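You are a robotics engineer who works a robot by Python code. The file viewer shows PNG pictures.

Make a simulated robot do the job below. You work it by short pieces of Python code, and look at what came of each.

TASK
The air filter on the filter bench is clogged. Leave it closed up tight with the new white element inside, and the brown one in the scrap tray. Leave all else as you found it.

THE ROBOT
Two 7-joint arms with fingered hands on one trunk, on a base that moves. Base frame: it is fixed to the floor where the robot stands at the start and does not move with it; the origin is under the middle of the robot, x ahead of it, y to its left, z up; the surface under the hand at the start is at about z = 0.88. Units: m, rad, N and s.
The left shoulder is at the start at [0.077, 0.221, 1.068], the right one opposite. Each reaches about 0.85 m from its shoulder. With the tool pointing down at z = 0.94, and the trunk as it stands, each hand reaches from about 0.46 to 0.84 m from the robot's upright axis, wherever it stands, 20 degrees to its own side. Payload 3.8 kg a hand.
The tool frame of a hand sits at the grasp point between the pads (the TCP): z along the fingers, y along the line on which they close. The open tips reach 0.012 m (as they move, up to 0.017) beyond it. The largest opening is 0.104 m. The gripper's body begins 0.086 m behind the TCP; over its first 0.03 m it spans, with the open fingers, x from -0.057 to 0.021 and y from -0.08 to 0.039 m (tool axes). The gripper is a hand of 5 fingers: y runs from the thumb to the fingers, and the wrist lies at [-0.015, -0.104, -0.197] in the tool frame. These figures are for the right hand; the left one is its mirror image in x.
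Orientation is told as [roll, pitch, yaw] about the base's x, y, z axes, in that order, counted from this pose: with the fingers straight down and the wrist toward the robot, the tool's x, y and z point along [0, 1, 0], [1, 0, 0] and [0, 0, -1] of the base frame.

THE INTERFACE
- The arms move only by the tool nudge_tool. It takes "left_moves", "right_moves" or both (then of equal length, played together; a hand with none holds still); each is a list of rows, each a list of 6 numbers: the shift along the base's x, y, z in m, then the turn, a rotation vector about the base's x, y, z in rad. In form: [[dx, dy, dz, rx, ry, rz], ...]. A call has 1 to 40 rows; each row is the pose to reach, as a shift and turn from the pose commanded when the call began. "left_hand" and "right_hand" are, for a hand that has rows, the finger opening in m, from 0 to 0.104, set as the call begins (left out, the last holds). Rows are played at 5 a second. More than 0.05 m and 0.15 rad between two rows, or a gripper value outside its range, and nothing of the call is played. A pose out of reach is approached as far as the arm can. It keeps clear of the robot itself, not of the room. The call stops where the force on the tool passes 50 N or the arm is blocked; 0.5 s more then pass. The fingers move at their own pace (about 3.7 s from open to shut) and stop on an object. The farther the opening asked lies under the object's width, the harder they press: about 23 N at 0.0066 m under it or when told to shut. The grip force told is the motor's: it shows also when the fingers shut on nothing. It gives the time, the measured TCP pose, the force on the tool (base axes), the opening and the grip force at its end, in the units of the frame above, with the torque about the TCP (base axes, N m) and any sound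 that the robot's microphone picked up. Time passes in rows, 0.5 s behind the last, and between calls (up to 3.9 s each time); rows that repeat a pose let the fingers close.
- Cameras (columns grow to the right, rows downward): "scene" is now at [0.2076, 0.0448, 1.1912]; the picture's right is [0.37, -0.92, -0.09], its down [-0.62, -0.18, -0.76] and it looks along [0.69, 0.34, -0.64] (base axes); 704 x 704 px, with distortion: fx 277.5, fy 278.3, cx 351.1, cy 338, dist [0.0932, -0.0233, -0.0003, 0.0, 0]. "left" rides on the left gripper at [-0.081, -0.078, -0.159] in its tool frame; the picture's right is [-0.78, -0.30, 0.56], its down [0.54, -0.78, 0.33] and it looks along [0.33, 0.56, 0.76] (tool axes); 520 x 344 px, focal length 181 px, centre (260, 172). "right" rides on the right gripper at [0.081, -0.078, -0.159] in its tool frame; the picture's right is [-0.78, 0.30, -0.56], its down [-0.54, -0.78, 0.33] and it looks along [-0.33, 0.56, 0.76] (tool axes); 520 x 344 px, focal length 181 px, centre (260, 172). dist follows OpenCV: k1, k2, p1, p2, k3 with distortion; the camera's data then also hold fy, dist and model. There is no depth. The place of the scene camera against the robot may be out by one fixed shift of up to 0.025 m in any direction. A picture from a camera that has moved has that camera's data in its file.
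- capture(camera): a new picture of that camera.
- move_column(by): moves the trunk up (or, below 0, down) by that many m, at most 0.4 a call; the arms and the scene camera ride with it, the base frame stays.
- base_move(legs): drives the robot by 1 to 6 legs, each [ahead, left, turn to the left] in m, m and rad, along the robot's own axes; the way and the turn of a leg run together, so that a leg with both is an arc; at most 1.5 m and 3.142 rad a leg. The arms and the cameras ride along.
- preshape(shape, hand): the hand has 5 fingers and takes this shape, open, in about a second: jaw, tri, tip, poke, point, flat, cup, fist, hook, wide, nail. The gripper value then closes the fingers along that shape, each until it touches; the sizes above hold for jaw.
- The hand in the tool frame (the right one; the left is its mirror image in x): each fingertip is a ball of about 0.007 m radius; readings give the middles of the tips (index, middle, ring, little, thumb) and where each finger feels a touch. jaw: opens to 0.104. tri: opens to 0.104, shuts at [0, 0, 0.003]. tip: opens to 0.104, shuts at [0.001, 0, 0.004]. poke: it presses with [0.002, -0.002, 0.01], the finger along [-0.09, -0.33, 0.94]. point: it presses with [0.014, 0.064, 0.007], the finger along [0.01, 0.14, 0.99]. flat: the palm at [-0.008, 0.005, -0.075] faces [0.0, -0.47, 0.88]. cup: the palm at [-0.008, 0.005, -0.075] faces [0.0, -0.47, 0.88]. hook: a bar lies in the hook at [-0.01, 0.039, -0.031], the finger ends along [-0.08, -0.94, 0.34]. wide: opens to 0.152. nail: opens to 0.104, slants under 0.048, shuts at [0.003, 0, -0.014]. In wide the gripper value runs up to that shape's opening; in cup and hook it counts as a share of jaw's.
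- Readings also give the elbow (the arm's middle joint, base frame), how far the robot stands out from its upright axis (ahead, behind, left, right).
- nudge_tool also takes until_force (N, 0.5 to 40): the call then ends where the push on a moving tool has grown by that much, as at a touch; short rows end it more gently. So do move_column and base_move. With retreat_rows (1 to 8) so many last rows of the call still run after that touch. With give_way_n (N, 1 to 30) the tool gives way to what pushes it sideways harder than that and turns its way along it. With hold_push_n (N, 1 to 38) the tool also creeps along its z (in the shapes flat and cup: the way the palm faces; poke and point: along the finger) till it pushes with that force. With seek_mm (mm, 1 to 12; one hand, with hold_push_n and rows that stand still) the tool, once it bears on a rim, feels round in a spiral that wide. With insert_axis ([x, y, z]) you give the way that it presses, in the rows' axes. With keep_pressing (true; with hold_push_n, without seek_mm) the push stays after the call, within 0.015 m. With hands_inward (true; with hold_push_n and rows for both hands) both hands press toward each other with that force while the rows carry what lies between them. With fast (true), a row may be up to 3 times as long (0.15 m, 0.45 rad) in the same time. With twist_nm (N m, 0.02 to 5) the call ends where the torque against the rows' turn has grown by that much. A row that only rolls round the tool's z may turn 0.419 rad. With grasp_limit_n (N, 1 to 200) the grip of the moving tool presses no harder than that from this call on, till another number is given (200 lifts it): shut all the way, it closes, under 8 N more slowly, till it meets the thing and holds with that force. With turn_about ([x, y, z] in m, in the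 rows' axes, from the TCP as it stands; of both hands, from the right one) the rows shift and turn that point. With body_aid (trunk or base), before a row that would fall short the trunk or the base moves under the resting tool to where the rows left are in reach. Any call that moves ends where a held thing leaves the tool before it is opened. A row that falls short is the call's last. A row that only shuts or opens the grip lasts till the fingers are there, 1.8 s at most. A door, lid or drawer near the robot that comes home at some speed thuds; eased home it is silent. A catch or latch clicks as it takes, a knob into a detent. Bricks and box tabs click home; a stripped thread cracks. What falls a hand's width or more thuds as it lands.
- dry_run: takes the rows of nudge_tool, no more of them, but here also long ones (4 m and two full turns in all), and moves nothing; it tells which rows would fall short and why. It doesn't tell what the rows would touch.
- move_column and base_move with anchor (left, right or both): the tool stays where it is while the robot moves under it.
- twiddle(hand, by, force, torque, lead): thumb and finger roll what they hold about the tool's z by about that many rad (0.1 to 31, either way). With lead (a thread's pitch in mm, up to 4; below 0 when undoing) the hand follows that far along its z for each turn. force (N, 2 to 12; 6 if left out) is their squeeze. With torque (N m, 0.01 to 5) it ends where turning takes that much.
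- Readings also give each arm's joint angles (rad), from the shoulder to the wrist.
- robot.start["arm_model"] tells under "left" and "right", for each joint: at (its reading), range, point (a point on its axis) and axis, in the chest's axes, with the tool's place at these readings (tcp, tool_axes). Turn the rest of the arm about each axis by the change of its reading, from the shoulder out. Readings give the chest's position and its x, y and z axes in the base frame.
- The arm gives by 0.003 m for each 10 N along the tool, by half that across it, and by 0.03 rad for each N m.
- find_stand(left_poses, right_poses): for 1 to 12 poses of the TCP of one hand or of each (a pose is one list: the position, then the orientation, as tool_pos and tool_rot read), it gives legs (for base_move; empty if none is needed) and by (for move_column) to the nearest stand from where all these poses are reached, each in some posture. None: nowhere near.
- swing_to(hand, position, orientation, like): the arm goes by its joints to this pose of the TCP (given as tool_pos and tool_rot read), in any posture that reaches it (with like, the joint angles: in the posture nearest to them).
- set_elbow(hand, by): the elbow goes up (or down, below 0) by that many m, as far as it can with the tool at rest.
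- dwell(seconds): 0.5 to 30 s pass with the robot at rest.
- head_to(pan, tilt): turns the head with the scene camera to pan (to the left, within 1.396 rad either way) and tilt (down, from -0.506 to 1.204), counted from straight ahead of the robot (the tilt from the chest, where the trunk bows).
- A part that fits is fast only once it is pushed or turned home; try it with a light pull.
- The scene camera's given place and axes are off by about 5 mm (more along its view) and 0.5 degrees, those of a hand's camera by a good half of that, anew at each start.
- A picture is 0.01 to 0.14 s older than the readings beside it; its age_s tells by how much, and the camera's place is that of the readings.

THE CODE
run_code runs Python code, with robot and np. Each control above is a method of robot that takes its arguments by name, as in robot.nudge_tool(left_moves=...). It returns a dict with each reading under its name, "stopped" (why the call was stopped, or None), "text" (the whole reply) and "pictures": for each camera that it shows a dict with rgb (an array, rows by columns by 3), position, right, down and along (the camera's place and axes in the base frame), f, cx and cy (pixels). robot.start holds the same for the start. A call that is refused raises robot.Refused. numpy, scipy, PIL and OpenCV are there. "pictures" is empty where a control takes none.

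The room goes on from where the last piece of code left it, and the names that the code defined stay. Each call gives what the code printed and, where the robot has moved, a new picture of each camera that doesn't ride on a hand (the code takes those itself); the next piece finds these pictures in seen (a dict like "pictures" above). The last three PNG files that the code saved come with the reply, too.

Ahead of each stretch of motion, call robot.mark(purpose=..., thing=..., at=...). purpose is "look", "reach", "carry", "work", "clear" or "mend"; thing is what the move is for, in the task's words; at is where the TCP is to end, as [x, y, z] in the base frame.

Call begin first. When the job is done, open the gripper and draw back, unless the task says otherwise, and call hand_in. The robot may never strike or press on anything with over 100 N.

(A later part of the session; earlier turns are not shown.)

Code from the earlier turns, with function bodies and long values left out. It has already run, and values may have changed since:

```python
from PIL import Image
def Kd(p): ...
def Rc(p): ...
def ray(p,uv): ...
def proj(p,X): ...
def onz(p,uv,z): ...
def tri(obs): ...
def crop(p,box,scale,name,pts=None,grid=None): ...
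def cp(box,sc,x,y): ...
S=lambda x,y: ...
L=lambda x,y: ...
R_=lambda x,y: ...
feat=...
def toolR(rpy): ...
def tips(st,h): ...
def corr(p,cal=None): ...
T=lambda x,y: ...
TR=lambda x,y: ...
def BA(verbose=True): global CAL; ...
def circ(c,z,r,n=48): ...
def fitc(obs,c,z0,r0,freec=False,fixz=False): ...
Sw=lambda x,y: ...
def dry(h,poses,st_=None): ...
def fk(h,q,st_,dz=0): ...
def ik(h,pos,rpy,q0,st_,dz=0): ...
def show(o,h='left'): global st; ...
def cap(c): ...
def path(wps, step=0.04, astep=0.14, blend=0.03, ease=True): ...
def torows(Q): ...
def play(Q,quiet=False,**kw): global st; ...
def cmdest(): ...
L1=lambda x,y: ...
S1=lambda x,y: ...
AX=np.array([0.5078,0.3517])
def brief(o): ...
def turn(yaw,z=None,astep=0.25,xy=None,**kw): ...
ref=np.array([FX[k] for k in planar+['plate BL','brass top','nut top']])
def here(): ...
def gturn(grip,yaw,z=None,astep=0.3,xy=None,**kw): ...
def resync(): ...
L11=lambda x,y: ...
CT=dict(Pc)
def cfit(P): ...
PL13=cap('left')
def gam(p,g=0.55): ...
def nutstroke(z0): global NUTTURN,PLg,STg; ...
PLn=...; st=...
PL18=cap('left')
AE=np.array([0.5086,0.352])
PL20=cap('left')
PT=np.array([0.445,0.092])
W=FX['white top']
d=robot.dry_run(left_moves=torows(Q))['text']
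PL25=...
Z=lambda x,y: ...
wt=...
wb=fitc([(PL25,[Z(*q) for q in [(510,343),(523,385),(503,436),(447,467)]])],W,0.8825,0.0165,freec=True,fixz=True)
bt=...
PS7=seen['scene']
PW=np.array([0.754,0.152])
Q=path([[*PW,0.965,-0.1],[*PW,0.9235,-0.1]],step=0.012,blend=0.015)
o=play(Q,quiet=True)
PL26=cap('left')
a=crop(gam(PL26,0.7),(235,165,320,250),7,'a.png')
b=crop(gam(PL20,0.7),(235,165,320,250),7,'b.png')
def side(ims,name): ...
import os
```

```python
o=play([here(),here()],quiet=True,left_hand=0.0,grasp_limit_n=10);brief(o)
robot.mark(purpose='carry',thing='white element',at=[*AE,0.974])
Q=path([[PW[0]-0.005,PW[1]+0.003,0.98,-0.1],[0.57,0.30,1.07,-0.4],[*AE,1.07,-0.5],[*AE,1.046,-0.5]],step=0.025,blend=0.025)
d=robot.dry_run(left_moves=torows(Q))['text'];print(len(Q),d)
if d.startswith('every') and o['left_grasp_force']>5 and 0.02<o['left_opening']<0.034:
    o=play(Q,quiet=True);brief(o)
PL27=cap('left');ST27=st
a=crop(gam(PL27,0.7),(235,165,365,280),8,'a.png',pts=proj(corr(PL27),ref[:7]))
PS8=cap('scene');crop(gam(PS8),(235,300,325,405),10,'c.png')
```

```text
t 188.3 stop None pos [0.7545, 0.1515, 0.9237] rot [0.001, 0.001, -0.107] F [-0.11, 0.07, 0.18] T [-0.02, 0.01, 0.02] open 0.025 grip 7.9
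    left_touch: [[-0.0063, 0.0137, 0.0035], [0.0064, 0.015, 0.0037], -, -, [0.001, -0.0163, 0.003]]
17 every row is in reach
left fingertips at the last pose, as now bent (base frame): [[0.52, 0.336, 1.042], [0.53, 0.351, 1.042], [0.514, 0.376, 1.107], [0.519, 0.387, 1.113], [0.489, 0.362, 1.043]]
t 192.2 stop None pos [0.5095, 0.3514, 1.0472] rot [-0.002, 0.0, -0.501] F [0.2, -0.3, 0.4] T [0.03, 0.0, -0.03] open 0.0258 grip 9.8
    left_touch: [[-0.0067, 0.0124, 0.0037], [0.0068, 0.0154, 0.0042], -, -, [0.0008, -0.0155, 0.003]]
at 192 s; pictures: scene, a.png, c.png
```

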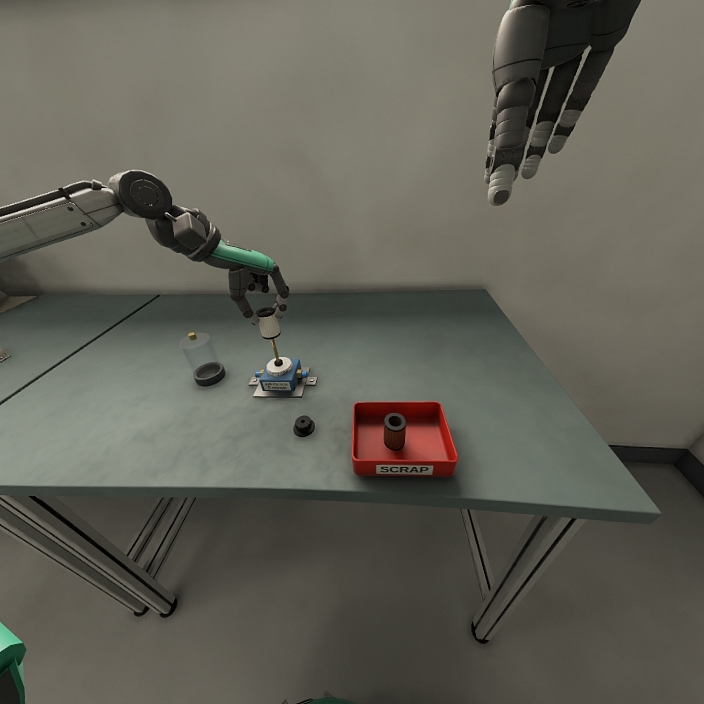

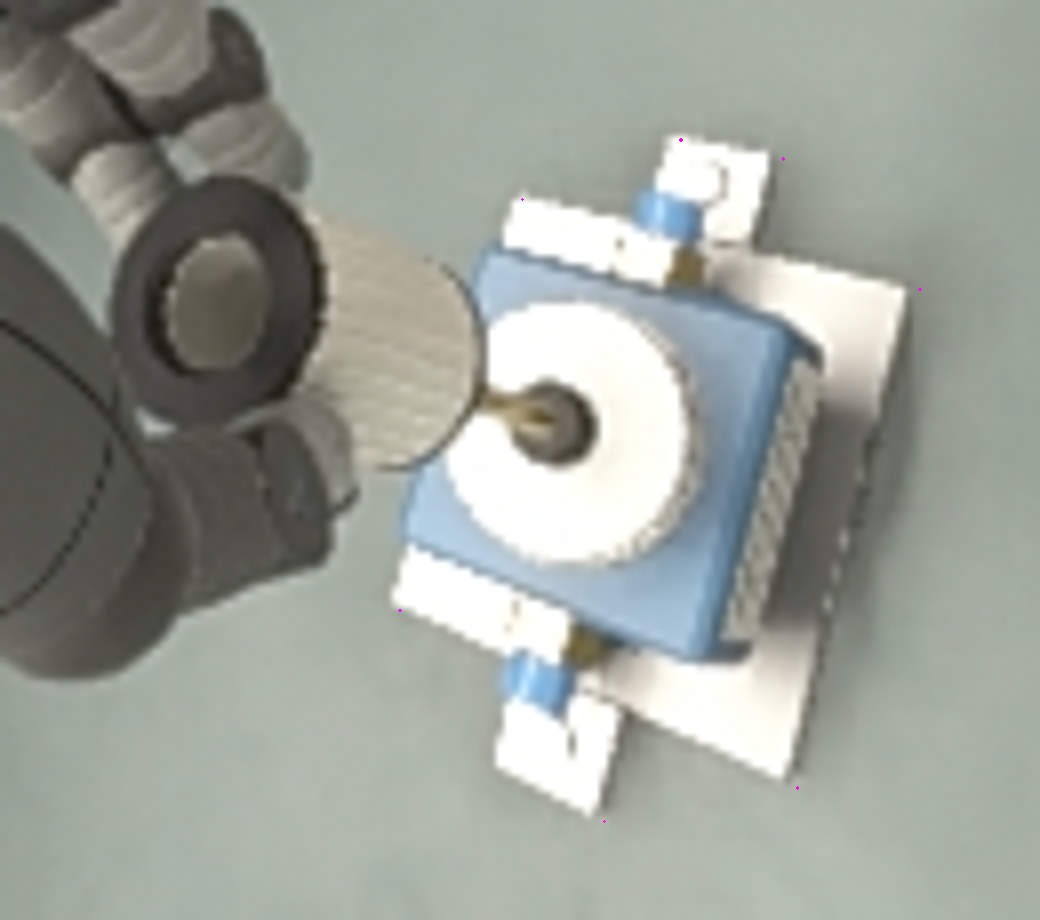

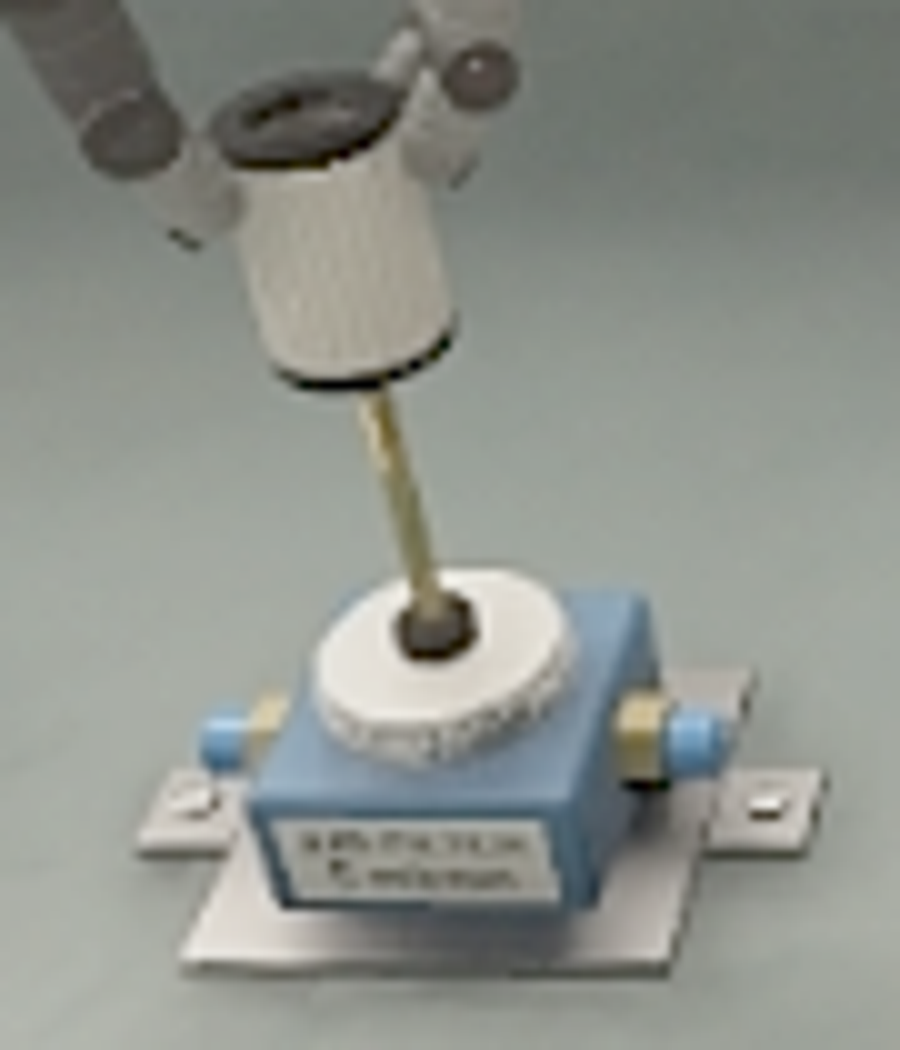

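```python
Q=np.array([[*AE,z,-0.5] for z in list(np.arange(1.041,0.987,-0.005))+list(np.arange(0.988,0.9695,-0.002))])
o=play(Q,quiet=True,until_force=2.5);brief(o)
resync()
PL28=cap('left');ST28=st
a=crop(gam(PL28,0.7),(240,160,345,275),6,'a.png');b=crop(gam(PL20,0.7),(240,160,345,275),6,'a.png');side([a,b],'a.png')
PS9=cap('scene');crop(gam(PS9),(235,300,325,405),10,'c.png')
```

```text
t 197.0 stop stopped in row 21 (left hand): the force on the tool changed by as much as was asked; the commanded pose now lies on the row's line, as far along as the tool got pos [0.5081, 0.3507, 0.9744] rot [-0.002, 0.0, -0.501] F [0.3, 0.5, 1.0] T [-0.01, -0.01, -0.02] open 0.0246 grip 9.7
    left_touch: [[-0.0061, 0.0127, 0.0041], [0.0062, 0.014, 0.0047], -, -, [-0.0006, -0.0171, 0.0033]]
    stopped in row 21 (left hand): the force on the tool changed by as much as was asked; the commanded pose now lies on the row's line, as far along as the tool got
cmd est [0.5087 0.3519 0.974 ] -0.505 was {'p': array([0.5086, 0.352 , 0.97  ]), 'yaw': -0.5}
at 197 s; pictures: scene, a.png, c.png
```

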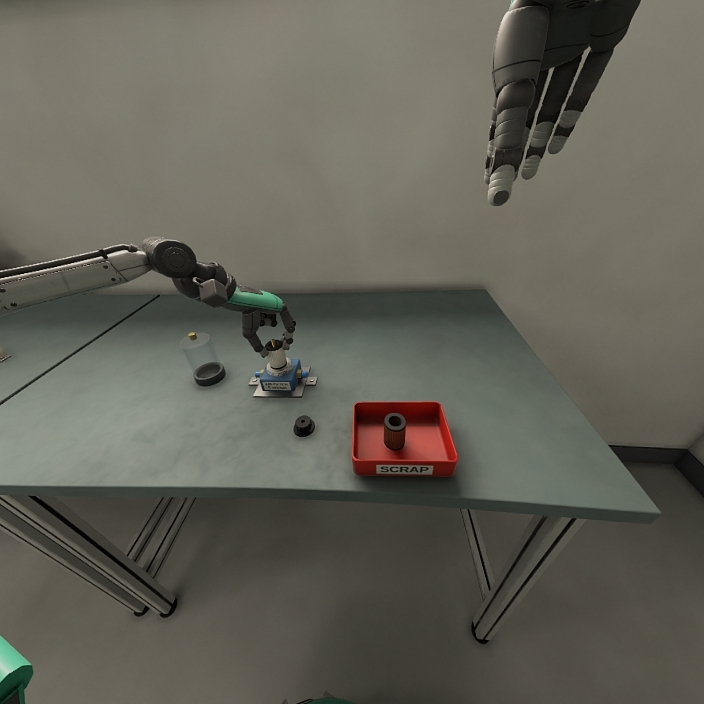

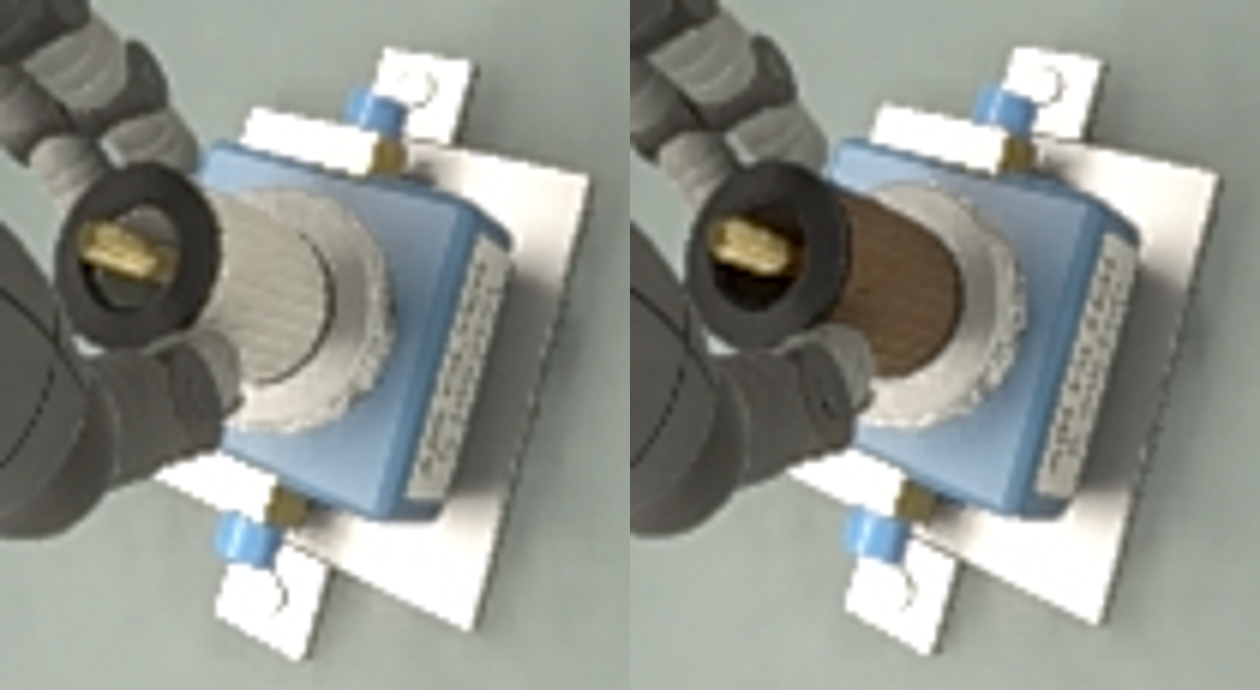

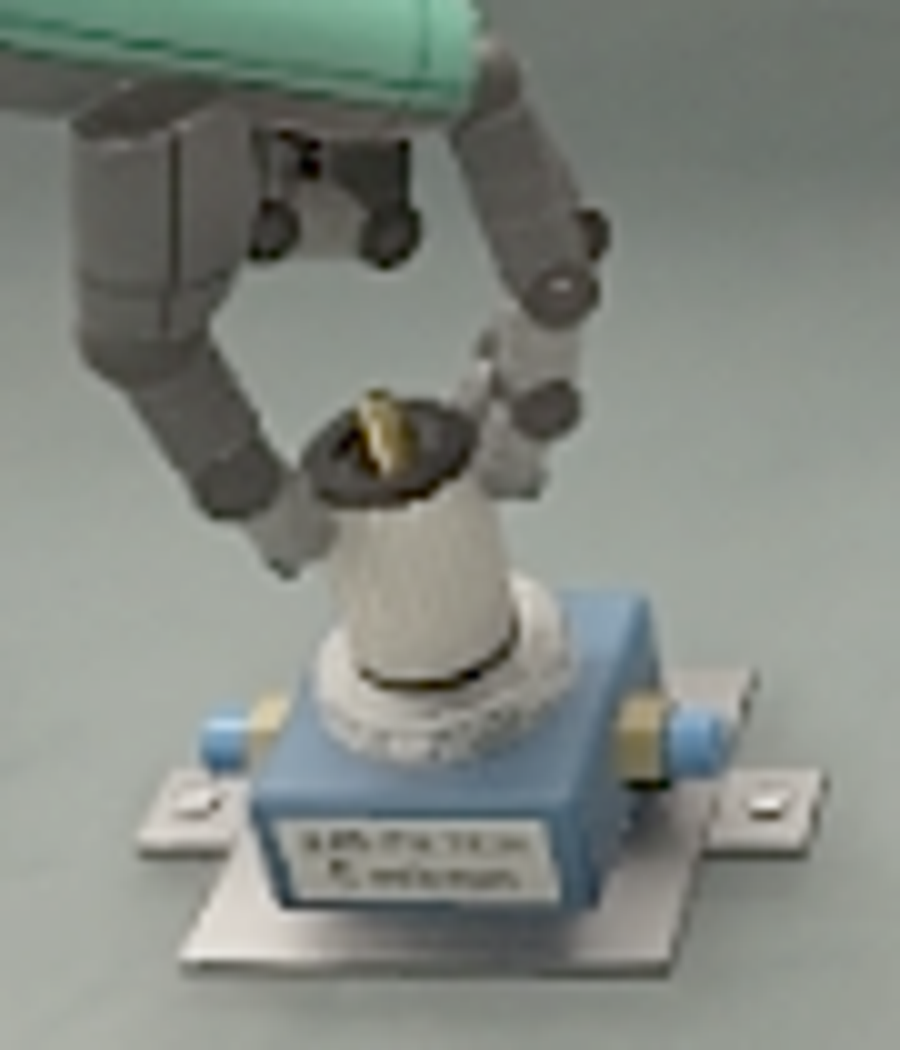

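```python
print('white in tool',onz(CT,cp((235,165),7,190,258),-0.009),'nut in tool',onz(CT,Z(306,433),-0.0036))
nt=onz(CT,Z(306,433),-0.0036)-np.r_[onz(CT,cp((235,165),7,192,261),-0.009)[:2],0]
PN2=(np.array([0.4199,0.25,0.8969])+toolR([0,0,0.397])@nt)[:2];print(PN2)
robot.mark(purpose='clear',thing='white element',at=[*AE,1.03])
o=play([here()],quiet=True,left_hand=0.05);brief(o)
PL29=cap('left')
robot.mark(purpose='reach',thing='nut that holds the element',at=[*PN2,0.898])
Q=path([[*AE,1.04,-0.5],[0.445,0.275,1.025,0.0],[*PN2,0.955,0.35],[*PN2,0.915,0.4]],step=0.025,blend=0.022)
Q=np.vstack([Q,[[*PN2,z,0.4] for z in (0.907,0.901,0.8985)]])
d=robot.dry_run(left_moves=torows(Q))['text'];print(len(Q),d)
if d.startswith('every'):
    o=play(Q,quiet=True);brief(o)
PL30=cap('left');ST30=st
a=crop(gam(PL30,0.6),(235,160,320,250),7,'a.png');b=crop(gam(PLn,0.6),(235,160,320,250),7,'a.png');side([a,b],'a.png')
crop(gam(PL29,0.7),(240,160,345,275),6,'b.png')
```

```text
white in tool [-0.00113056 -0.00212803 -0.009     ] nut in tool [-0.0001861  -0.00034465 -0.0036    ]
[0.42166471 0.2519232 ]
t 198.7 stop None pos [0.5081, 0.3508, 0.9739] rot [-0.002, 0.0, -0.501] F [0.36, -0.18, 0.38] T [0.04, -0.02, -0.03] open 0.05 grip 0.0
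15 every row is in reach
left fingertips at the last pose, as now bent (base frame): [[0.455, 0.256, 0.894], [0.448, 0.273, 0.894], [0.406, 0.273, 0.955], [0.4, 0.282, 0.961], [0.391, 0.239, 0.895]]
t 202.1 stop None pos [0.4228, 0.2516, 0.8999] rot [0.0, 0.002, 0.399] F [0.5, 0.3, 0.3] T [0.01, -0.02, 0.04] open 0.0498 grip 0.0
at 202 s; pictures: scene, a.png, b.png
```

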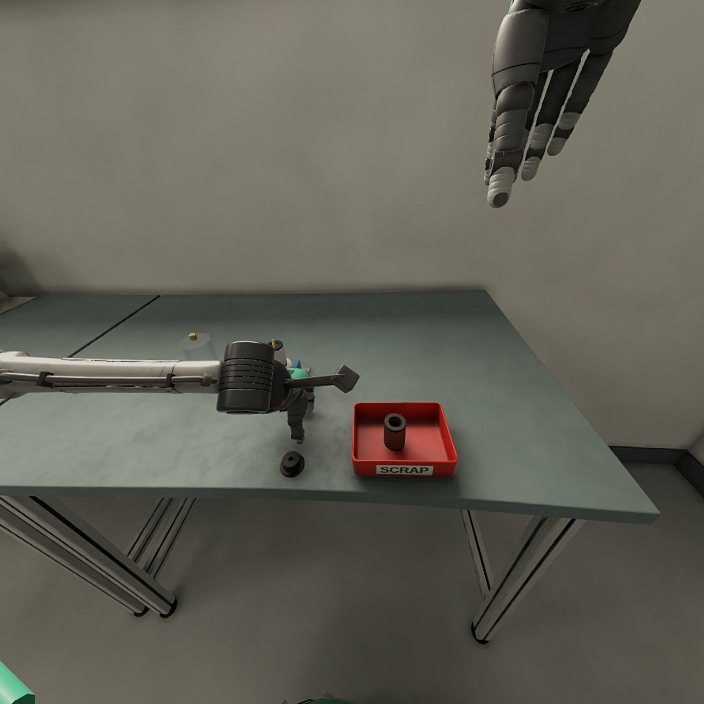

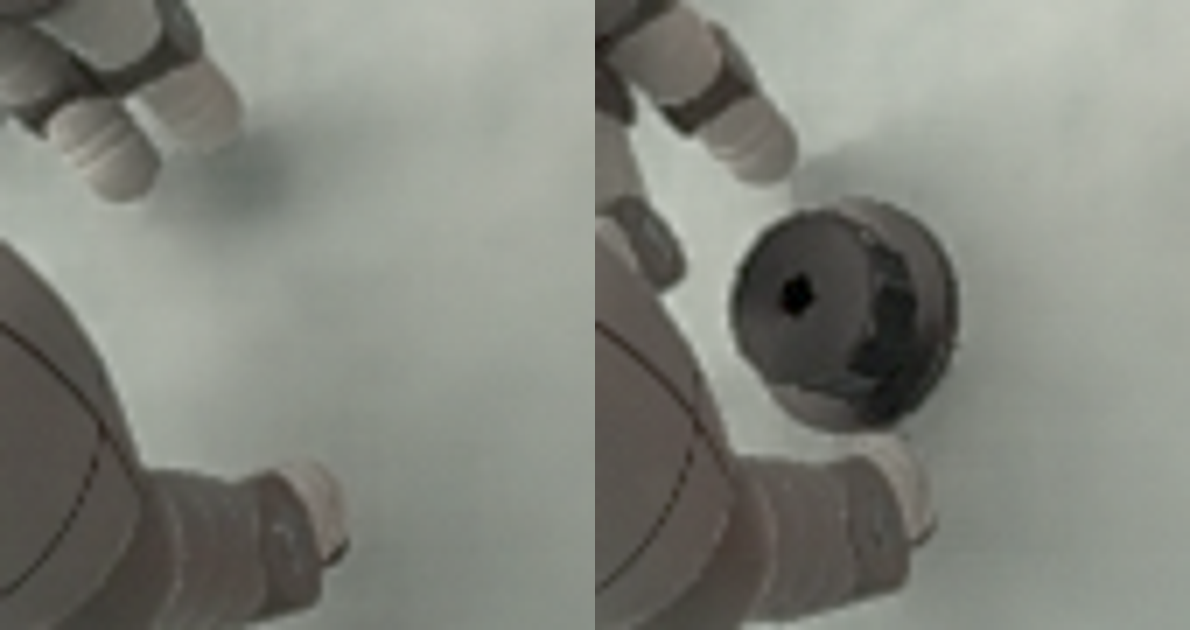

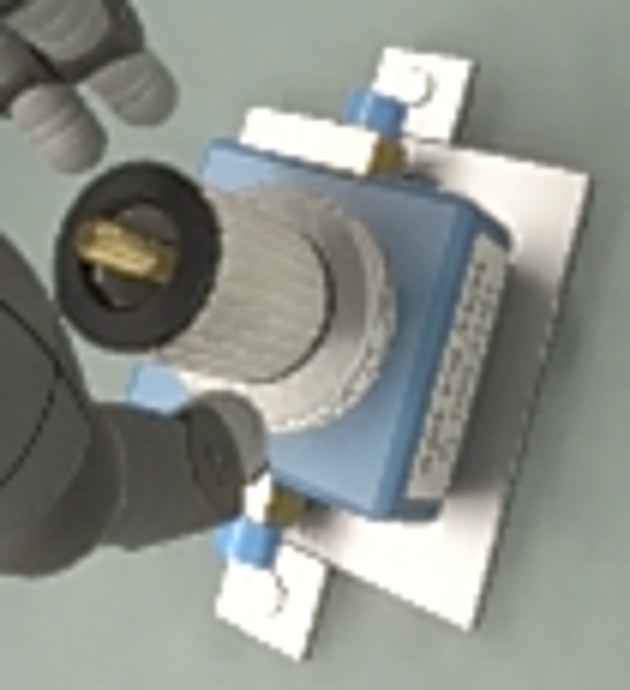

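```python
print(st['text']);print(np.round(Q,3));print(ST28['left_joint angles'],ST28['left_elbow'])
PS10=cap('scene');crop(gam(PS10,0.7),(200,320,370,505),6,'c.png')
crop(gam(PL30,0.7),(0,0,520,344),2.5,'a.png')
PR1=cap('right');crop(gam(PR1,0.8),(0,0,260,344),3,'b.png')
```

```text
t: 202.1
left_tool_pos: [0.4228, 0.2516, 0.8999]
left_tool_rot: [0.0, 0.002, 0.399]
left_force: [0.5, 0.3, 0.3]
left_ft_torque: [0.01, -0.02, 0.04]
left_opening: 0.0498
left_grasp_force: 0.0
left_shape: tri
left_fingertips: [[-0.0092, 0.032, 0.0042], [0.0087, 0.0321, 0.0046], [0.0253, -0.0073, -0.0556], [0.0358, -0.0085, -0.0621], [0.0001, -0.0331, 0.0028]]
left_joint angles: [1.74, 1.319, -1.868, 2.396, 0.737, -1.381, 1.614]
left_elbow: [0.1442, 0.4957, 1.159]
right_tool_pos: [0.4848, 0.0192, 1.2511]
right_tool_rot: [-0.002, 0.004, -0.001]
right_force: [0.2, 1.9, -0.7]
right_ft_torque: [-0.01, -0.04, 0.0]
right_opening: 0.1035
right_grasp_force: 0.1
right_shape: jaw
right_fingertips: [[0.0058, 0.058, 0.0034], [-0.0111, 0.0595, 0.0043], [-0.0274, 0.0594, 0.0009], [-0.0429, 0.0573, -0.0193], [0.0005, -0.0593, 0.0021]]
right_joint angles: [2.197, 0.297, -1.321, 1.492, -1.724, 1.768, -1.979]
right_elbow: [0.2954, -0.2814, 1.3093]
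left joints allow a turn about the tool's z of: [4.363, -1.571]
trunk travel left (down, up): [-0.24, 0.217]
robot x, y, heading: [-0.0024, -0.0033, -0.001]
stands out: [0.562, 0.316, 0.564, 0.349]
chest position: [0.0056, 0.0013, 1.1692]
chest axes: [[0.9924, 0.0, -0.123], [0.0, 1.0, -0.0001], [0.123, 0.0001, 0.9924]]
head pan, tilt: [0.393, 0.48]
[[ 0.509  0.352  0.986 -0.5  ]
 [ 0.509  0.352  1.011 -0.5  ]
 [ 0.505  0.348  1.034 -0.471]
 [ 0.49   0.329  1.036 -0.352]
 [ 0.474  0.311  1.032 -0.231]
 [ 0.459  0.292  1.028 -0.109]
 [ 0.445  0.275  1.018  0.021]
 [ 0.436  0.266  0.997  0.139]
 [ 0.428  0.259  0.975  0.25 ]
 [ 0.423  0.253  0.952  0.341]
 [ 0.422  0.252  0.927  0.385]
 [ 0.422  0.252  0.915  0.4  ]
 [ 0.422  0.252  0.907  0.4  ]
 [ 0.422  0.252  0.901  0.4  ]
 [ 0.422  0.252  0.898  0.4  ]]
[1.901, 1.454, -1.766, 1.829, 1.693, -0.932, -0.157] [0.1083, 0.507, 1.1693]
at 202 s; pictures: c.png, a.png, b.png
```

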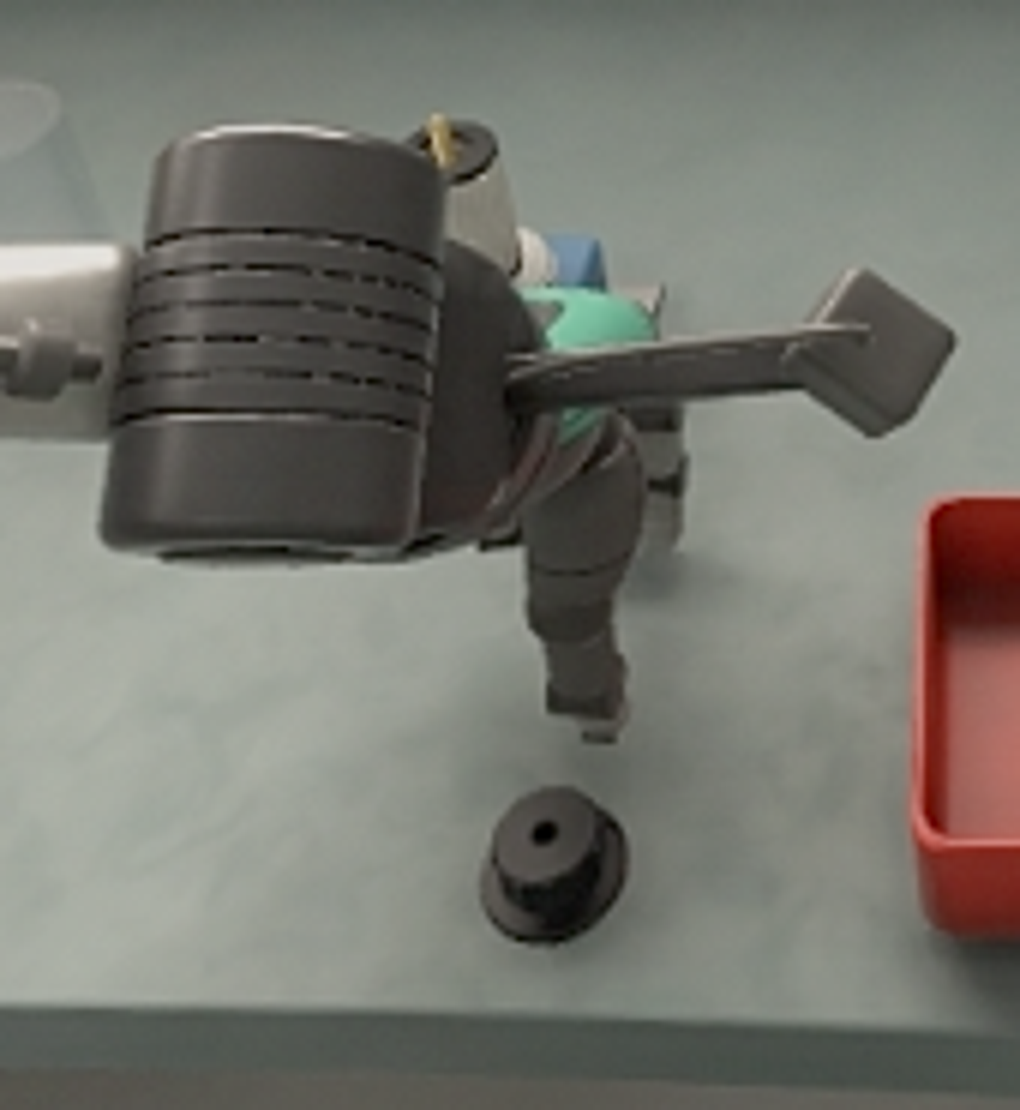

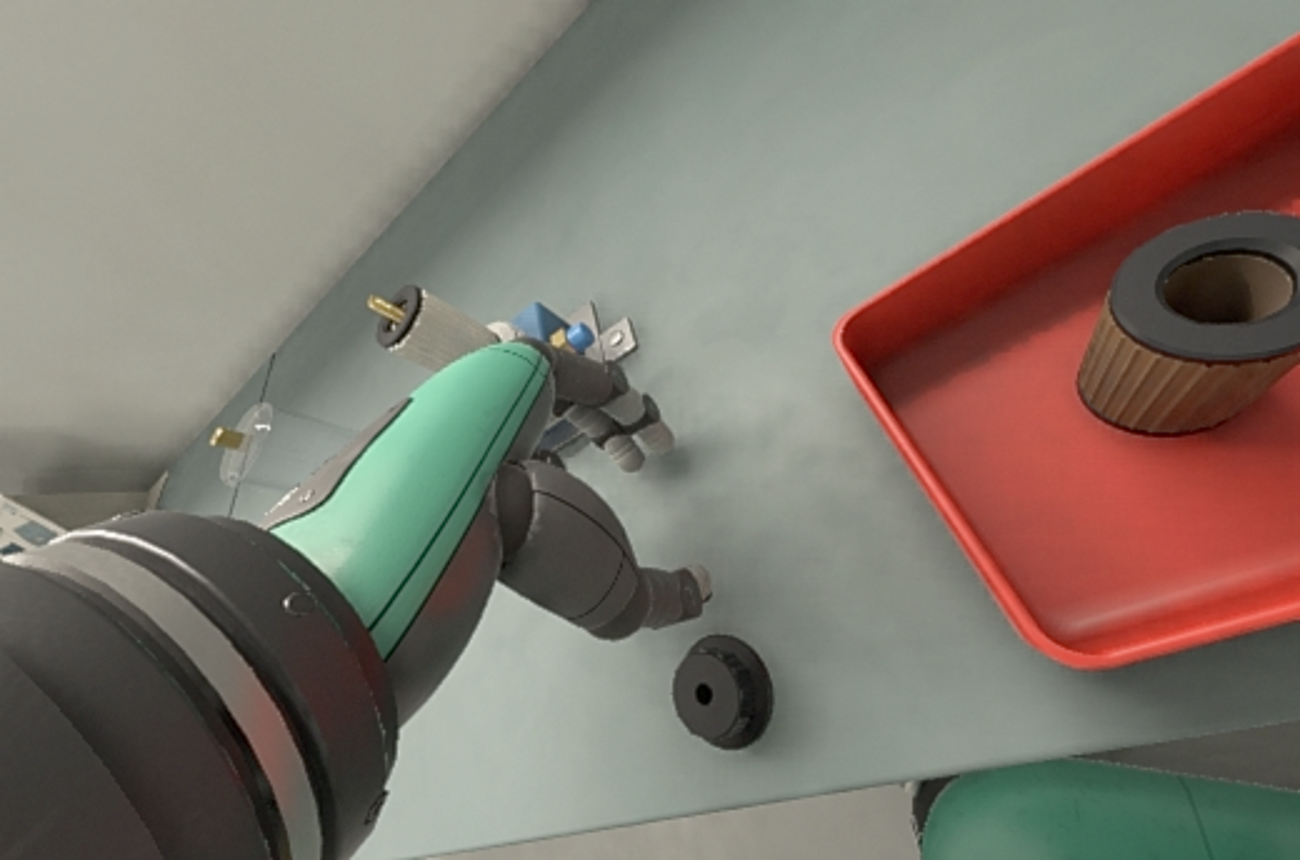

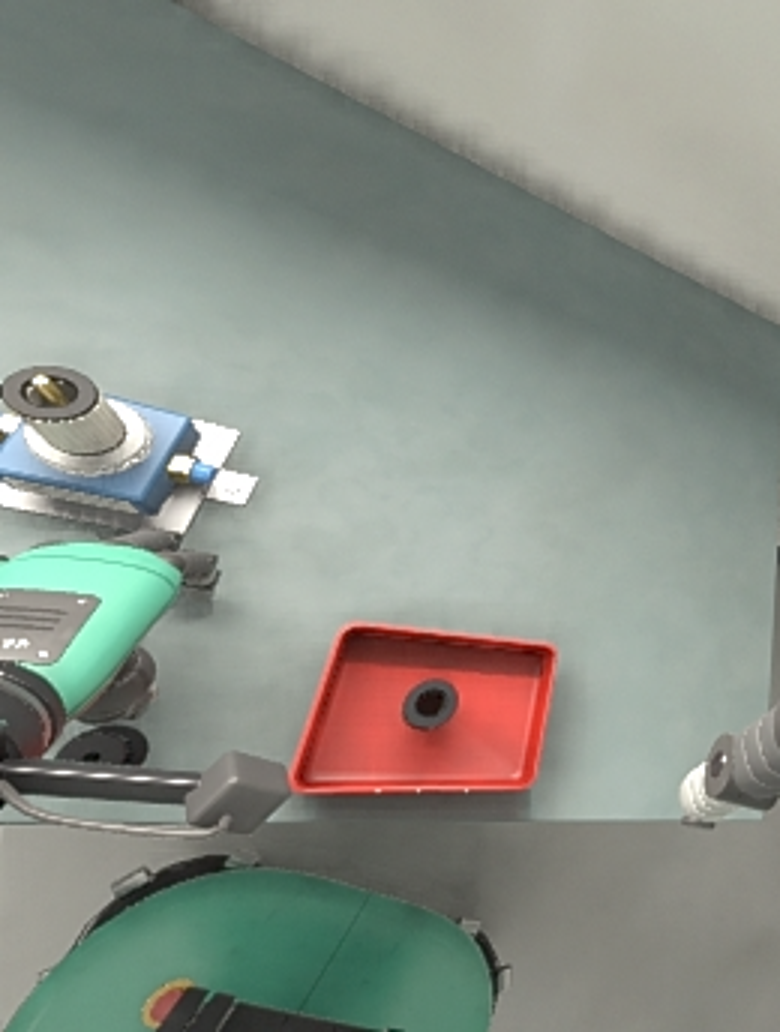

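```python
crop(gam(PL30,0.6),(255,240,325,310),12,'a.png')
N1=onz(corr(PL30),cp((0,0),2.5,703.5,693.5),0.9005);print(N1,onz(corr(PS10),cp((200,320),6,545,832),0.9005))
for yaw in (2.0,1.7,1.4,1.1,-0.8,-1.1,-1.4):
    t=dry('left',[[*PN2,0.94,0.4+0.3*(yaw-0.4)],[*N1[:2],0.94,yaw],[*N1[:2],0.898,yaw]])['text'].split('\n')[0]
    q=np.array(st['left_joint angles'])
    for a in np.linspace(0,1,6): q,e1,e2=ik('left',np.r_[PN2*(1-a)+a*N1[:2],0.92],[0,0,0.4+(yaw-0.4)*a],q,st)
    print(yaw,t,np.round(q,2),round(e1,4),np.round(fk('left',q,st)[2][3],3))
for yaw in (2.0,1.7,1.4):
    print(yaw,dry('left',[[*PN2,1.04,0.8],[*AE,1.04,yaw],[*AE,1.0,yaw],[*AE,1.0,0],[*AE,1.0,-2.1]])['text'].split('\n')[0])
```

```text
[0.35509074 0.23432976 0.9005    ] [0.35356799 0.23212928 0.9005    ]
2.0 left hand would fall short: row 2, 3 (row 2: joint 3, 7 at its end (1 is at the shoulder); short by 0.008 m and 0.122 rad; another posture of the arm reaches the last pose; with body_aid the robot looks for a place from which the rows are in reach) [ 2.47  0.49 -2.57  2.06  2.02 -1.49  3.  ] 0.0155 [0.252 0.346 1.332]
1.7 every row is in reach [ 1.84  0.91 -1.87  2.23  1.45 -2.01  3.  ] 0.0023 [0.247 0.435 1.185]
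1.4 every row is in reach [ 2.02  0.91 -2.06  2.35  1.33 -1.88  2.79] 0.0 [0.239 0.437 1.214]
1.1 every row is in reach [ 1.87  1.04 -1.93  2.46  1.08 -1.9   2.49] 0.0 [0.215 0.461 1.184]
-0.8 every row is in reach [ 1.13  1.72 -1.21  2.44  1.52 -0.74 -0.09] 0.0 [0.036 0.515 1.182]
-1.1 every row is in reach [ 1.16  1.66 -1.22  2.33  1.81 -0.84 -0.57] 0.0 [0.052 0.516 1.172]
-1.4 every row is in reach [ 1.17  1.56 -1.19  2.21  1.98 -1.01 -0.92] 0.0 [0.076 0.514 1.159]
2.0 every row is in reach
1.7 every row is in reach
1.4 every row is in reach
at 202 s; pictures: scene, a.png
```

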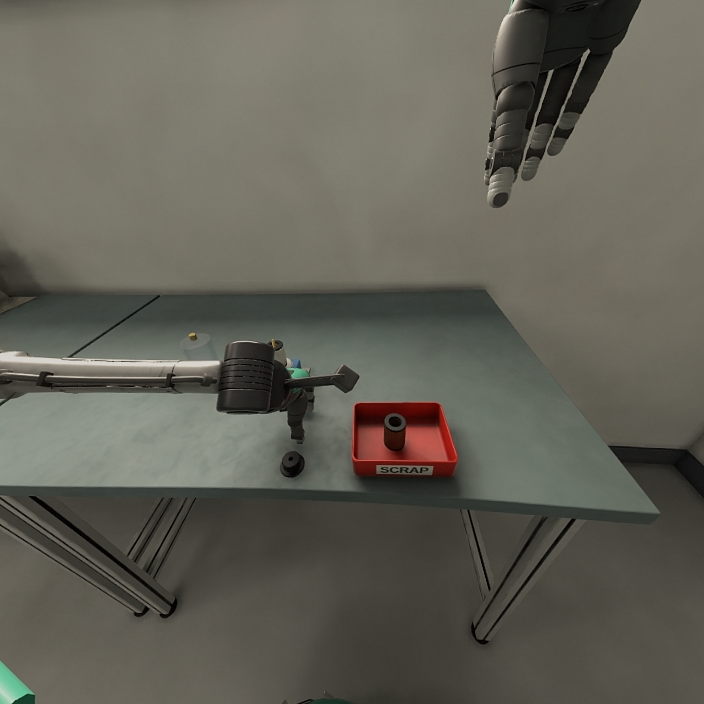

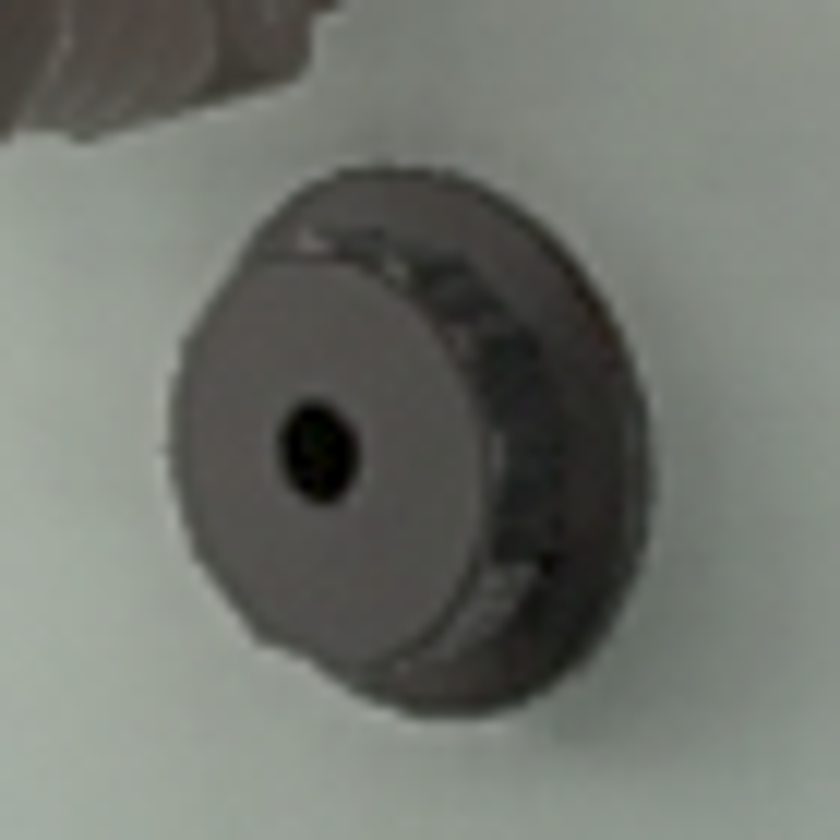

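```python
PN3=np.array([0.355,0.2343])
robot.mark(purpose='mend',thing='nut that holds the element',at=[*PN3,0.898])
Q=path([[*PN2,0.95,0.3],[0.41,0.248,0.955,-0.65],[*PN3,0.95,-1.25],[*PN3,0.935,-1.25]],step=0.012,astep=0.11,blend=0.015)
d=robot.dry_run(left_moves=torows(Q))['text'];print(len(Q),d)
if d.startswith('every'):
    o=play(Q,quiet=True);brief(o);print(o['left_joint angles'])
PL31=cap('left');ST31=st
crop(gam(PL31,0.6),(220,140,380,290),7,'a.png',pts=proj(corr(PL31),[[*PN3,0.9005]]))
```

```text
20 every row is in reach
left fingertips at the last pose, as now bent (base frame): [[0.356, 0.201, 0.931], [0.373, 0.207, 0.931], [0.376, 0.249, 0.99], [0.387, 0.253, 0.997], [0.345, 0.266, 0.932]]
t 206.5 stop None pos [0.3549, 0.2338, 0.9348] rot [0.0, -0.002, -1.25] F [0.0, -0.2, 0.8] T [0.01, 0.01, 0.01] open 0.0498 grip 0.1
[1.717, 1.623, -1.703, 2.278, 1.918, -0.972, -0.738]
at 207 s; pictures: scene, a.png
```

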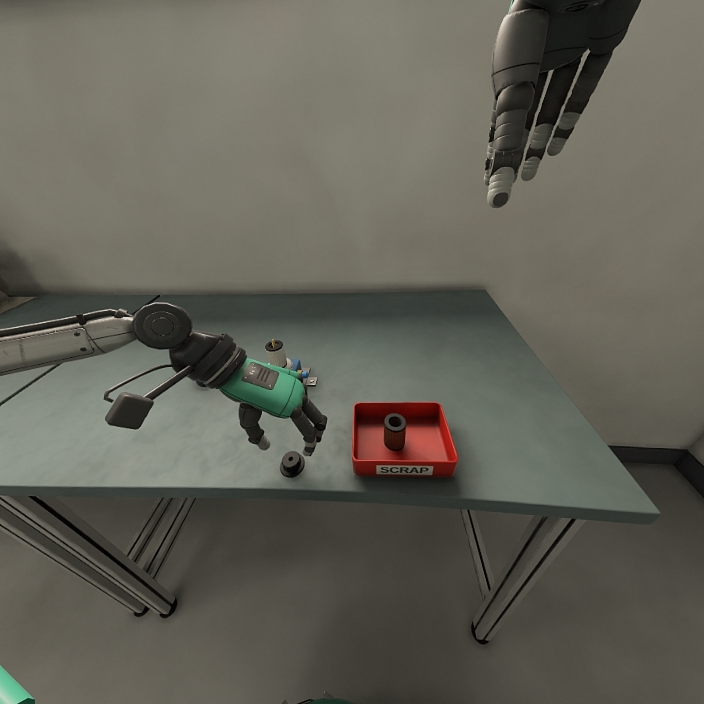

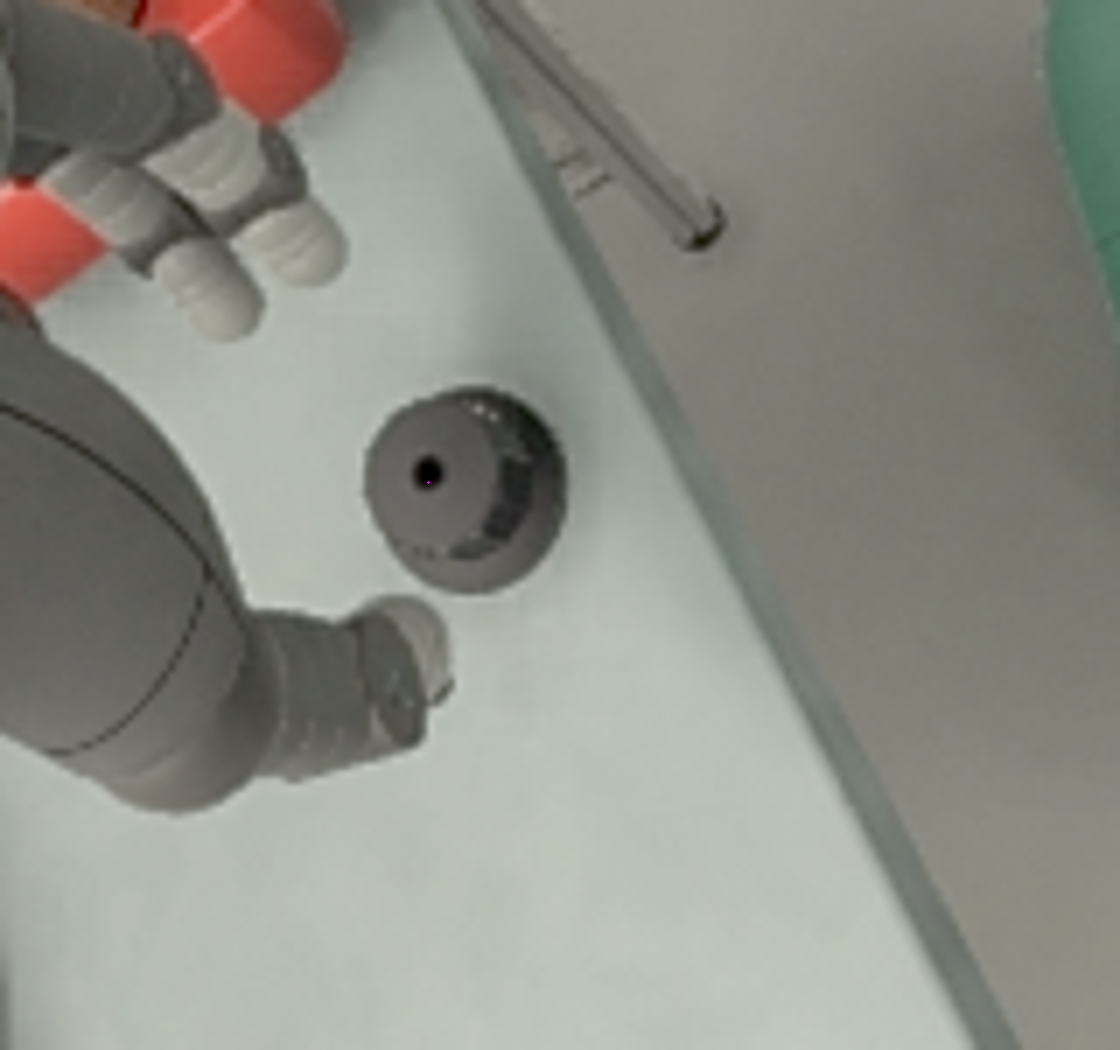

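```python
nt=onz(CT,Z(427,472),0.9348-0.9005);print(nt)
dd=(toolR([0,0,-1.25])@(nt-np.array([-0.001,-0.0018,0])))[:2];print(dd)
PN4=PN3+dd
robot.mark(purpose='reach',thing='nut that holds the element',at=[*PN4,0.898])
o=play(path([[*PN4,0.925,-1.25],[*PN4,0.8985,-1.25]],step=0.004,blend=0.003),quiet=True,until_force=2.5,left_hand=0.046);brief(o)
if o['stopped']: resync()
PL32=cap('left');ST32=st
a=crop(gam(PL32,0.6),(235,160,320,250),7,'a.png');b=crop(gam(PL13,0.6),(235,160,320,250),7,'a.png');side([a,b],'a.png')
```

```text
[-0.00121576  0.00013173  0.0343    ]
[ 0.00040437 -0.00190122]
t 209.2 stop None pos [0.3542, 0.2316, 0.8993] rot [0.0, -0.002, -1.248] F [0.1, -0.2, -0.7] T [-0.05, 0.02, -0.01] open 0.0462 grip 0.1
at 209 s; pictures: scene, a.png
```

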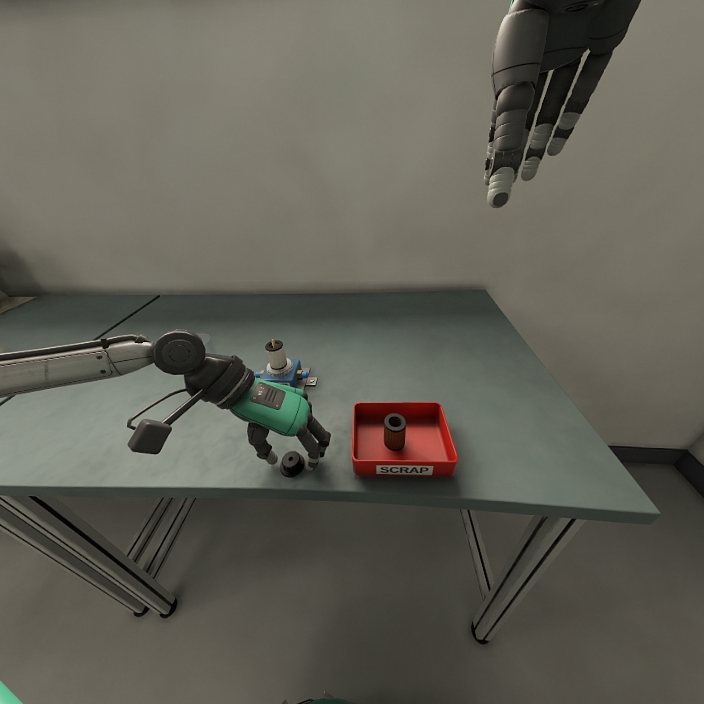

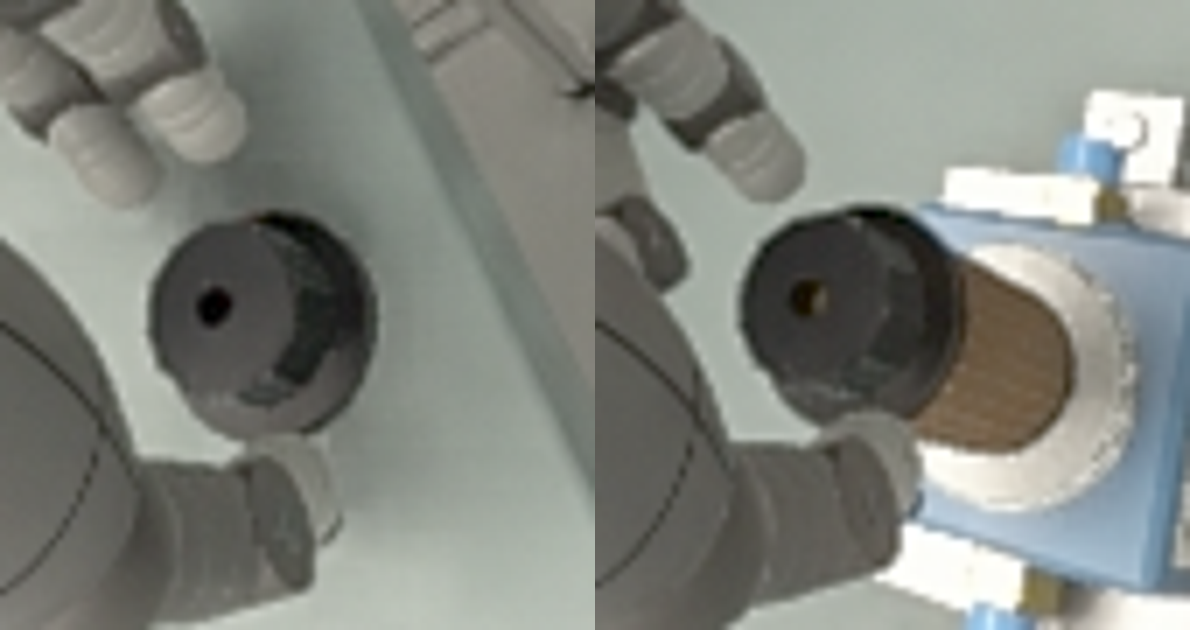

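```python
o=play([here(),here()],quiet=True,left_hand=0.0,grasp_limit_n=12);brief(o)
PL33=cap('left')
robot.mark(purpose='carry',thing='nut that holds the element',at=[*AE,1.004])
Q=path([[*PN4,0.95,-1.25],[0.43,0.29,1.045,-0.95],[*AE,1.045,-0.6],[*AE,1.022,-0.6]],step=0.016,astep=0.1,blend=0.02)
d=robot.dry_run(left_moves=torows(Q))['text'];print(len(Q),d)
if d.startswith('every') and o['left_grasp_force']>5 and 0.013<o['left_opening']<0.03:
    o=play(Q,quiet=True);brief(o)
PL34=cap('left');ST34=st
a=crop(gam(PL34,0.6),(240,165,350,275),6,'a.png');b=crop(gam(PL33,0.6),(240,165,350,275),6,'a.png');side([a,b],'a.png')
PS11=cap('scene');crop(gam(PS11),(245,305,315,395),12,'c.png')
PR2=cap('right');crop(gam(PR2,0.8),(0,80,100,190),8,'b.png')
```

```text
t 211.7 stop None pos [0.3544, 0.2318, 0.899] rot [0.0, -0.002, -1.248] F [-0.01, 0.03, 0.14] T [0.03, -0.01, -0.01] open 0.0207 grip 8.7
    left_touch: [[-0.0058, 0.0096, 0.0044], [0.0052, 0.0089, 0.0024], -, -, [0.0003, -0.0146, 0.0036]]
20 every row is in reach
left fingertips at the last pose, as now bent (base frame): [[0.515, 0.337, 1.018], [0.525, 0.351, 1.019], [0.515, 0.376, 1.084], [0.522, 0.386, 1.089], [0.491, 0.364, 1.019]]
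t 216.1 stop None pos [0.5093, 0.3498, 1.0226] rot [0.002, 0.002, -0.604] F [0.7, -0.5, -0.9] T [0.04, 0.04, 0.05] open 0.0201 grip 7.9
    left_touch: [[-0.0062, 0.0099, 0.0041], [0.0054, 0.0091, 0.0034], -, -, [-0.0006, -0.0148, 0.0035]]
at 216 s; pictures: scene, a.png, c.png, b.png
```

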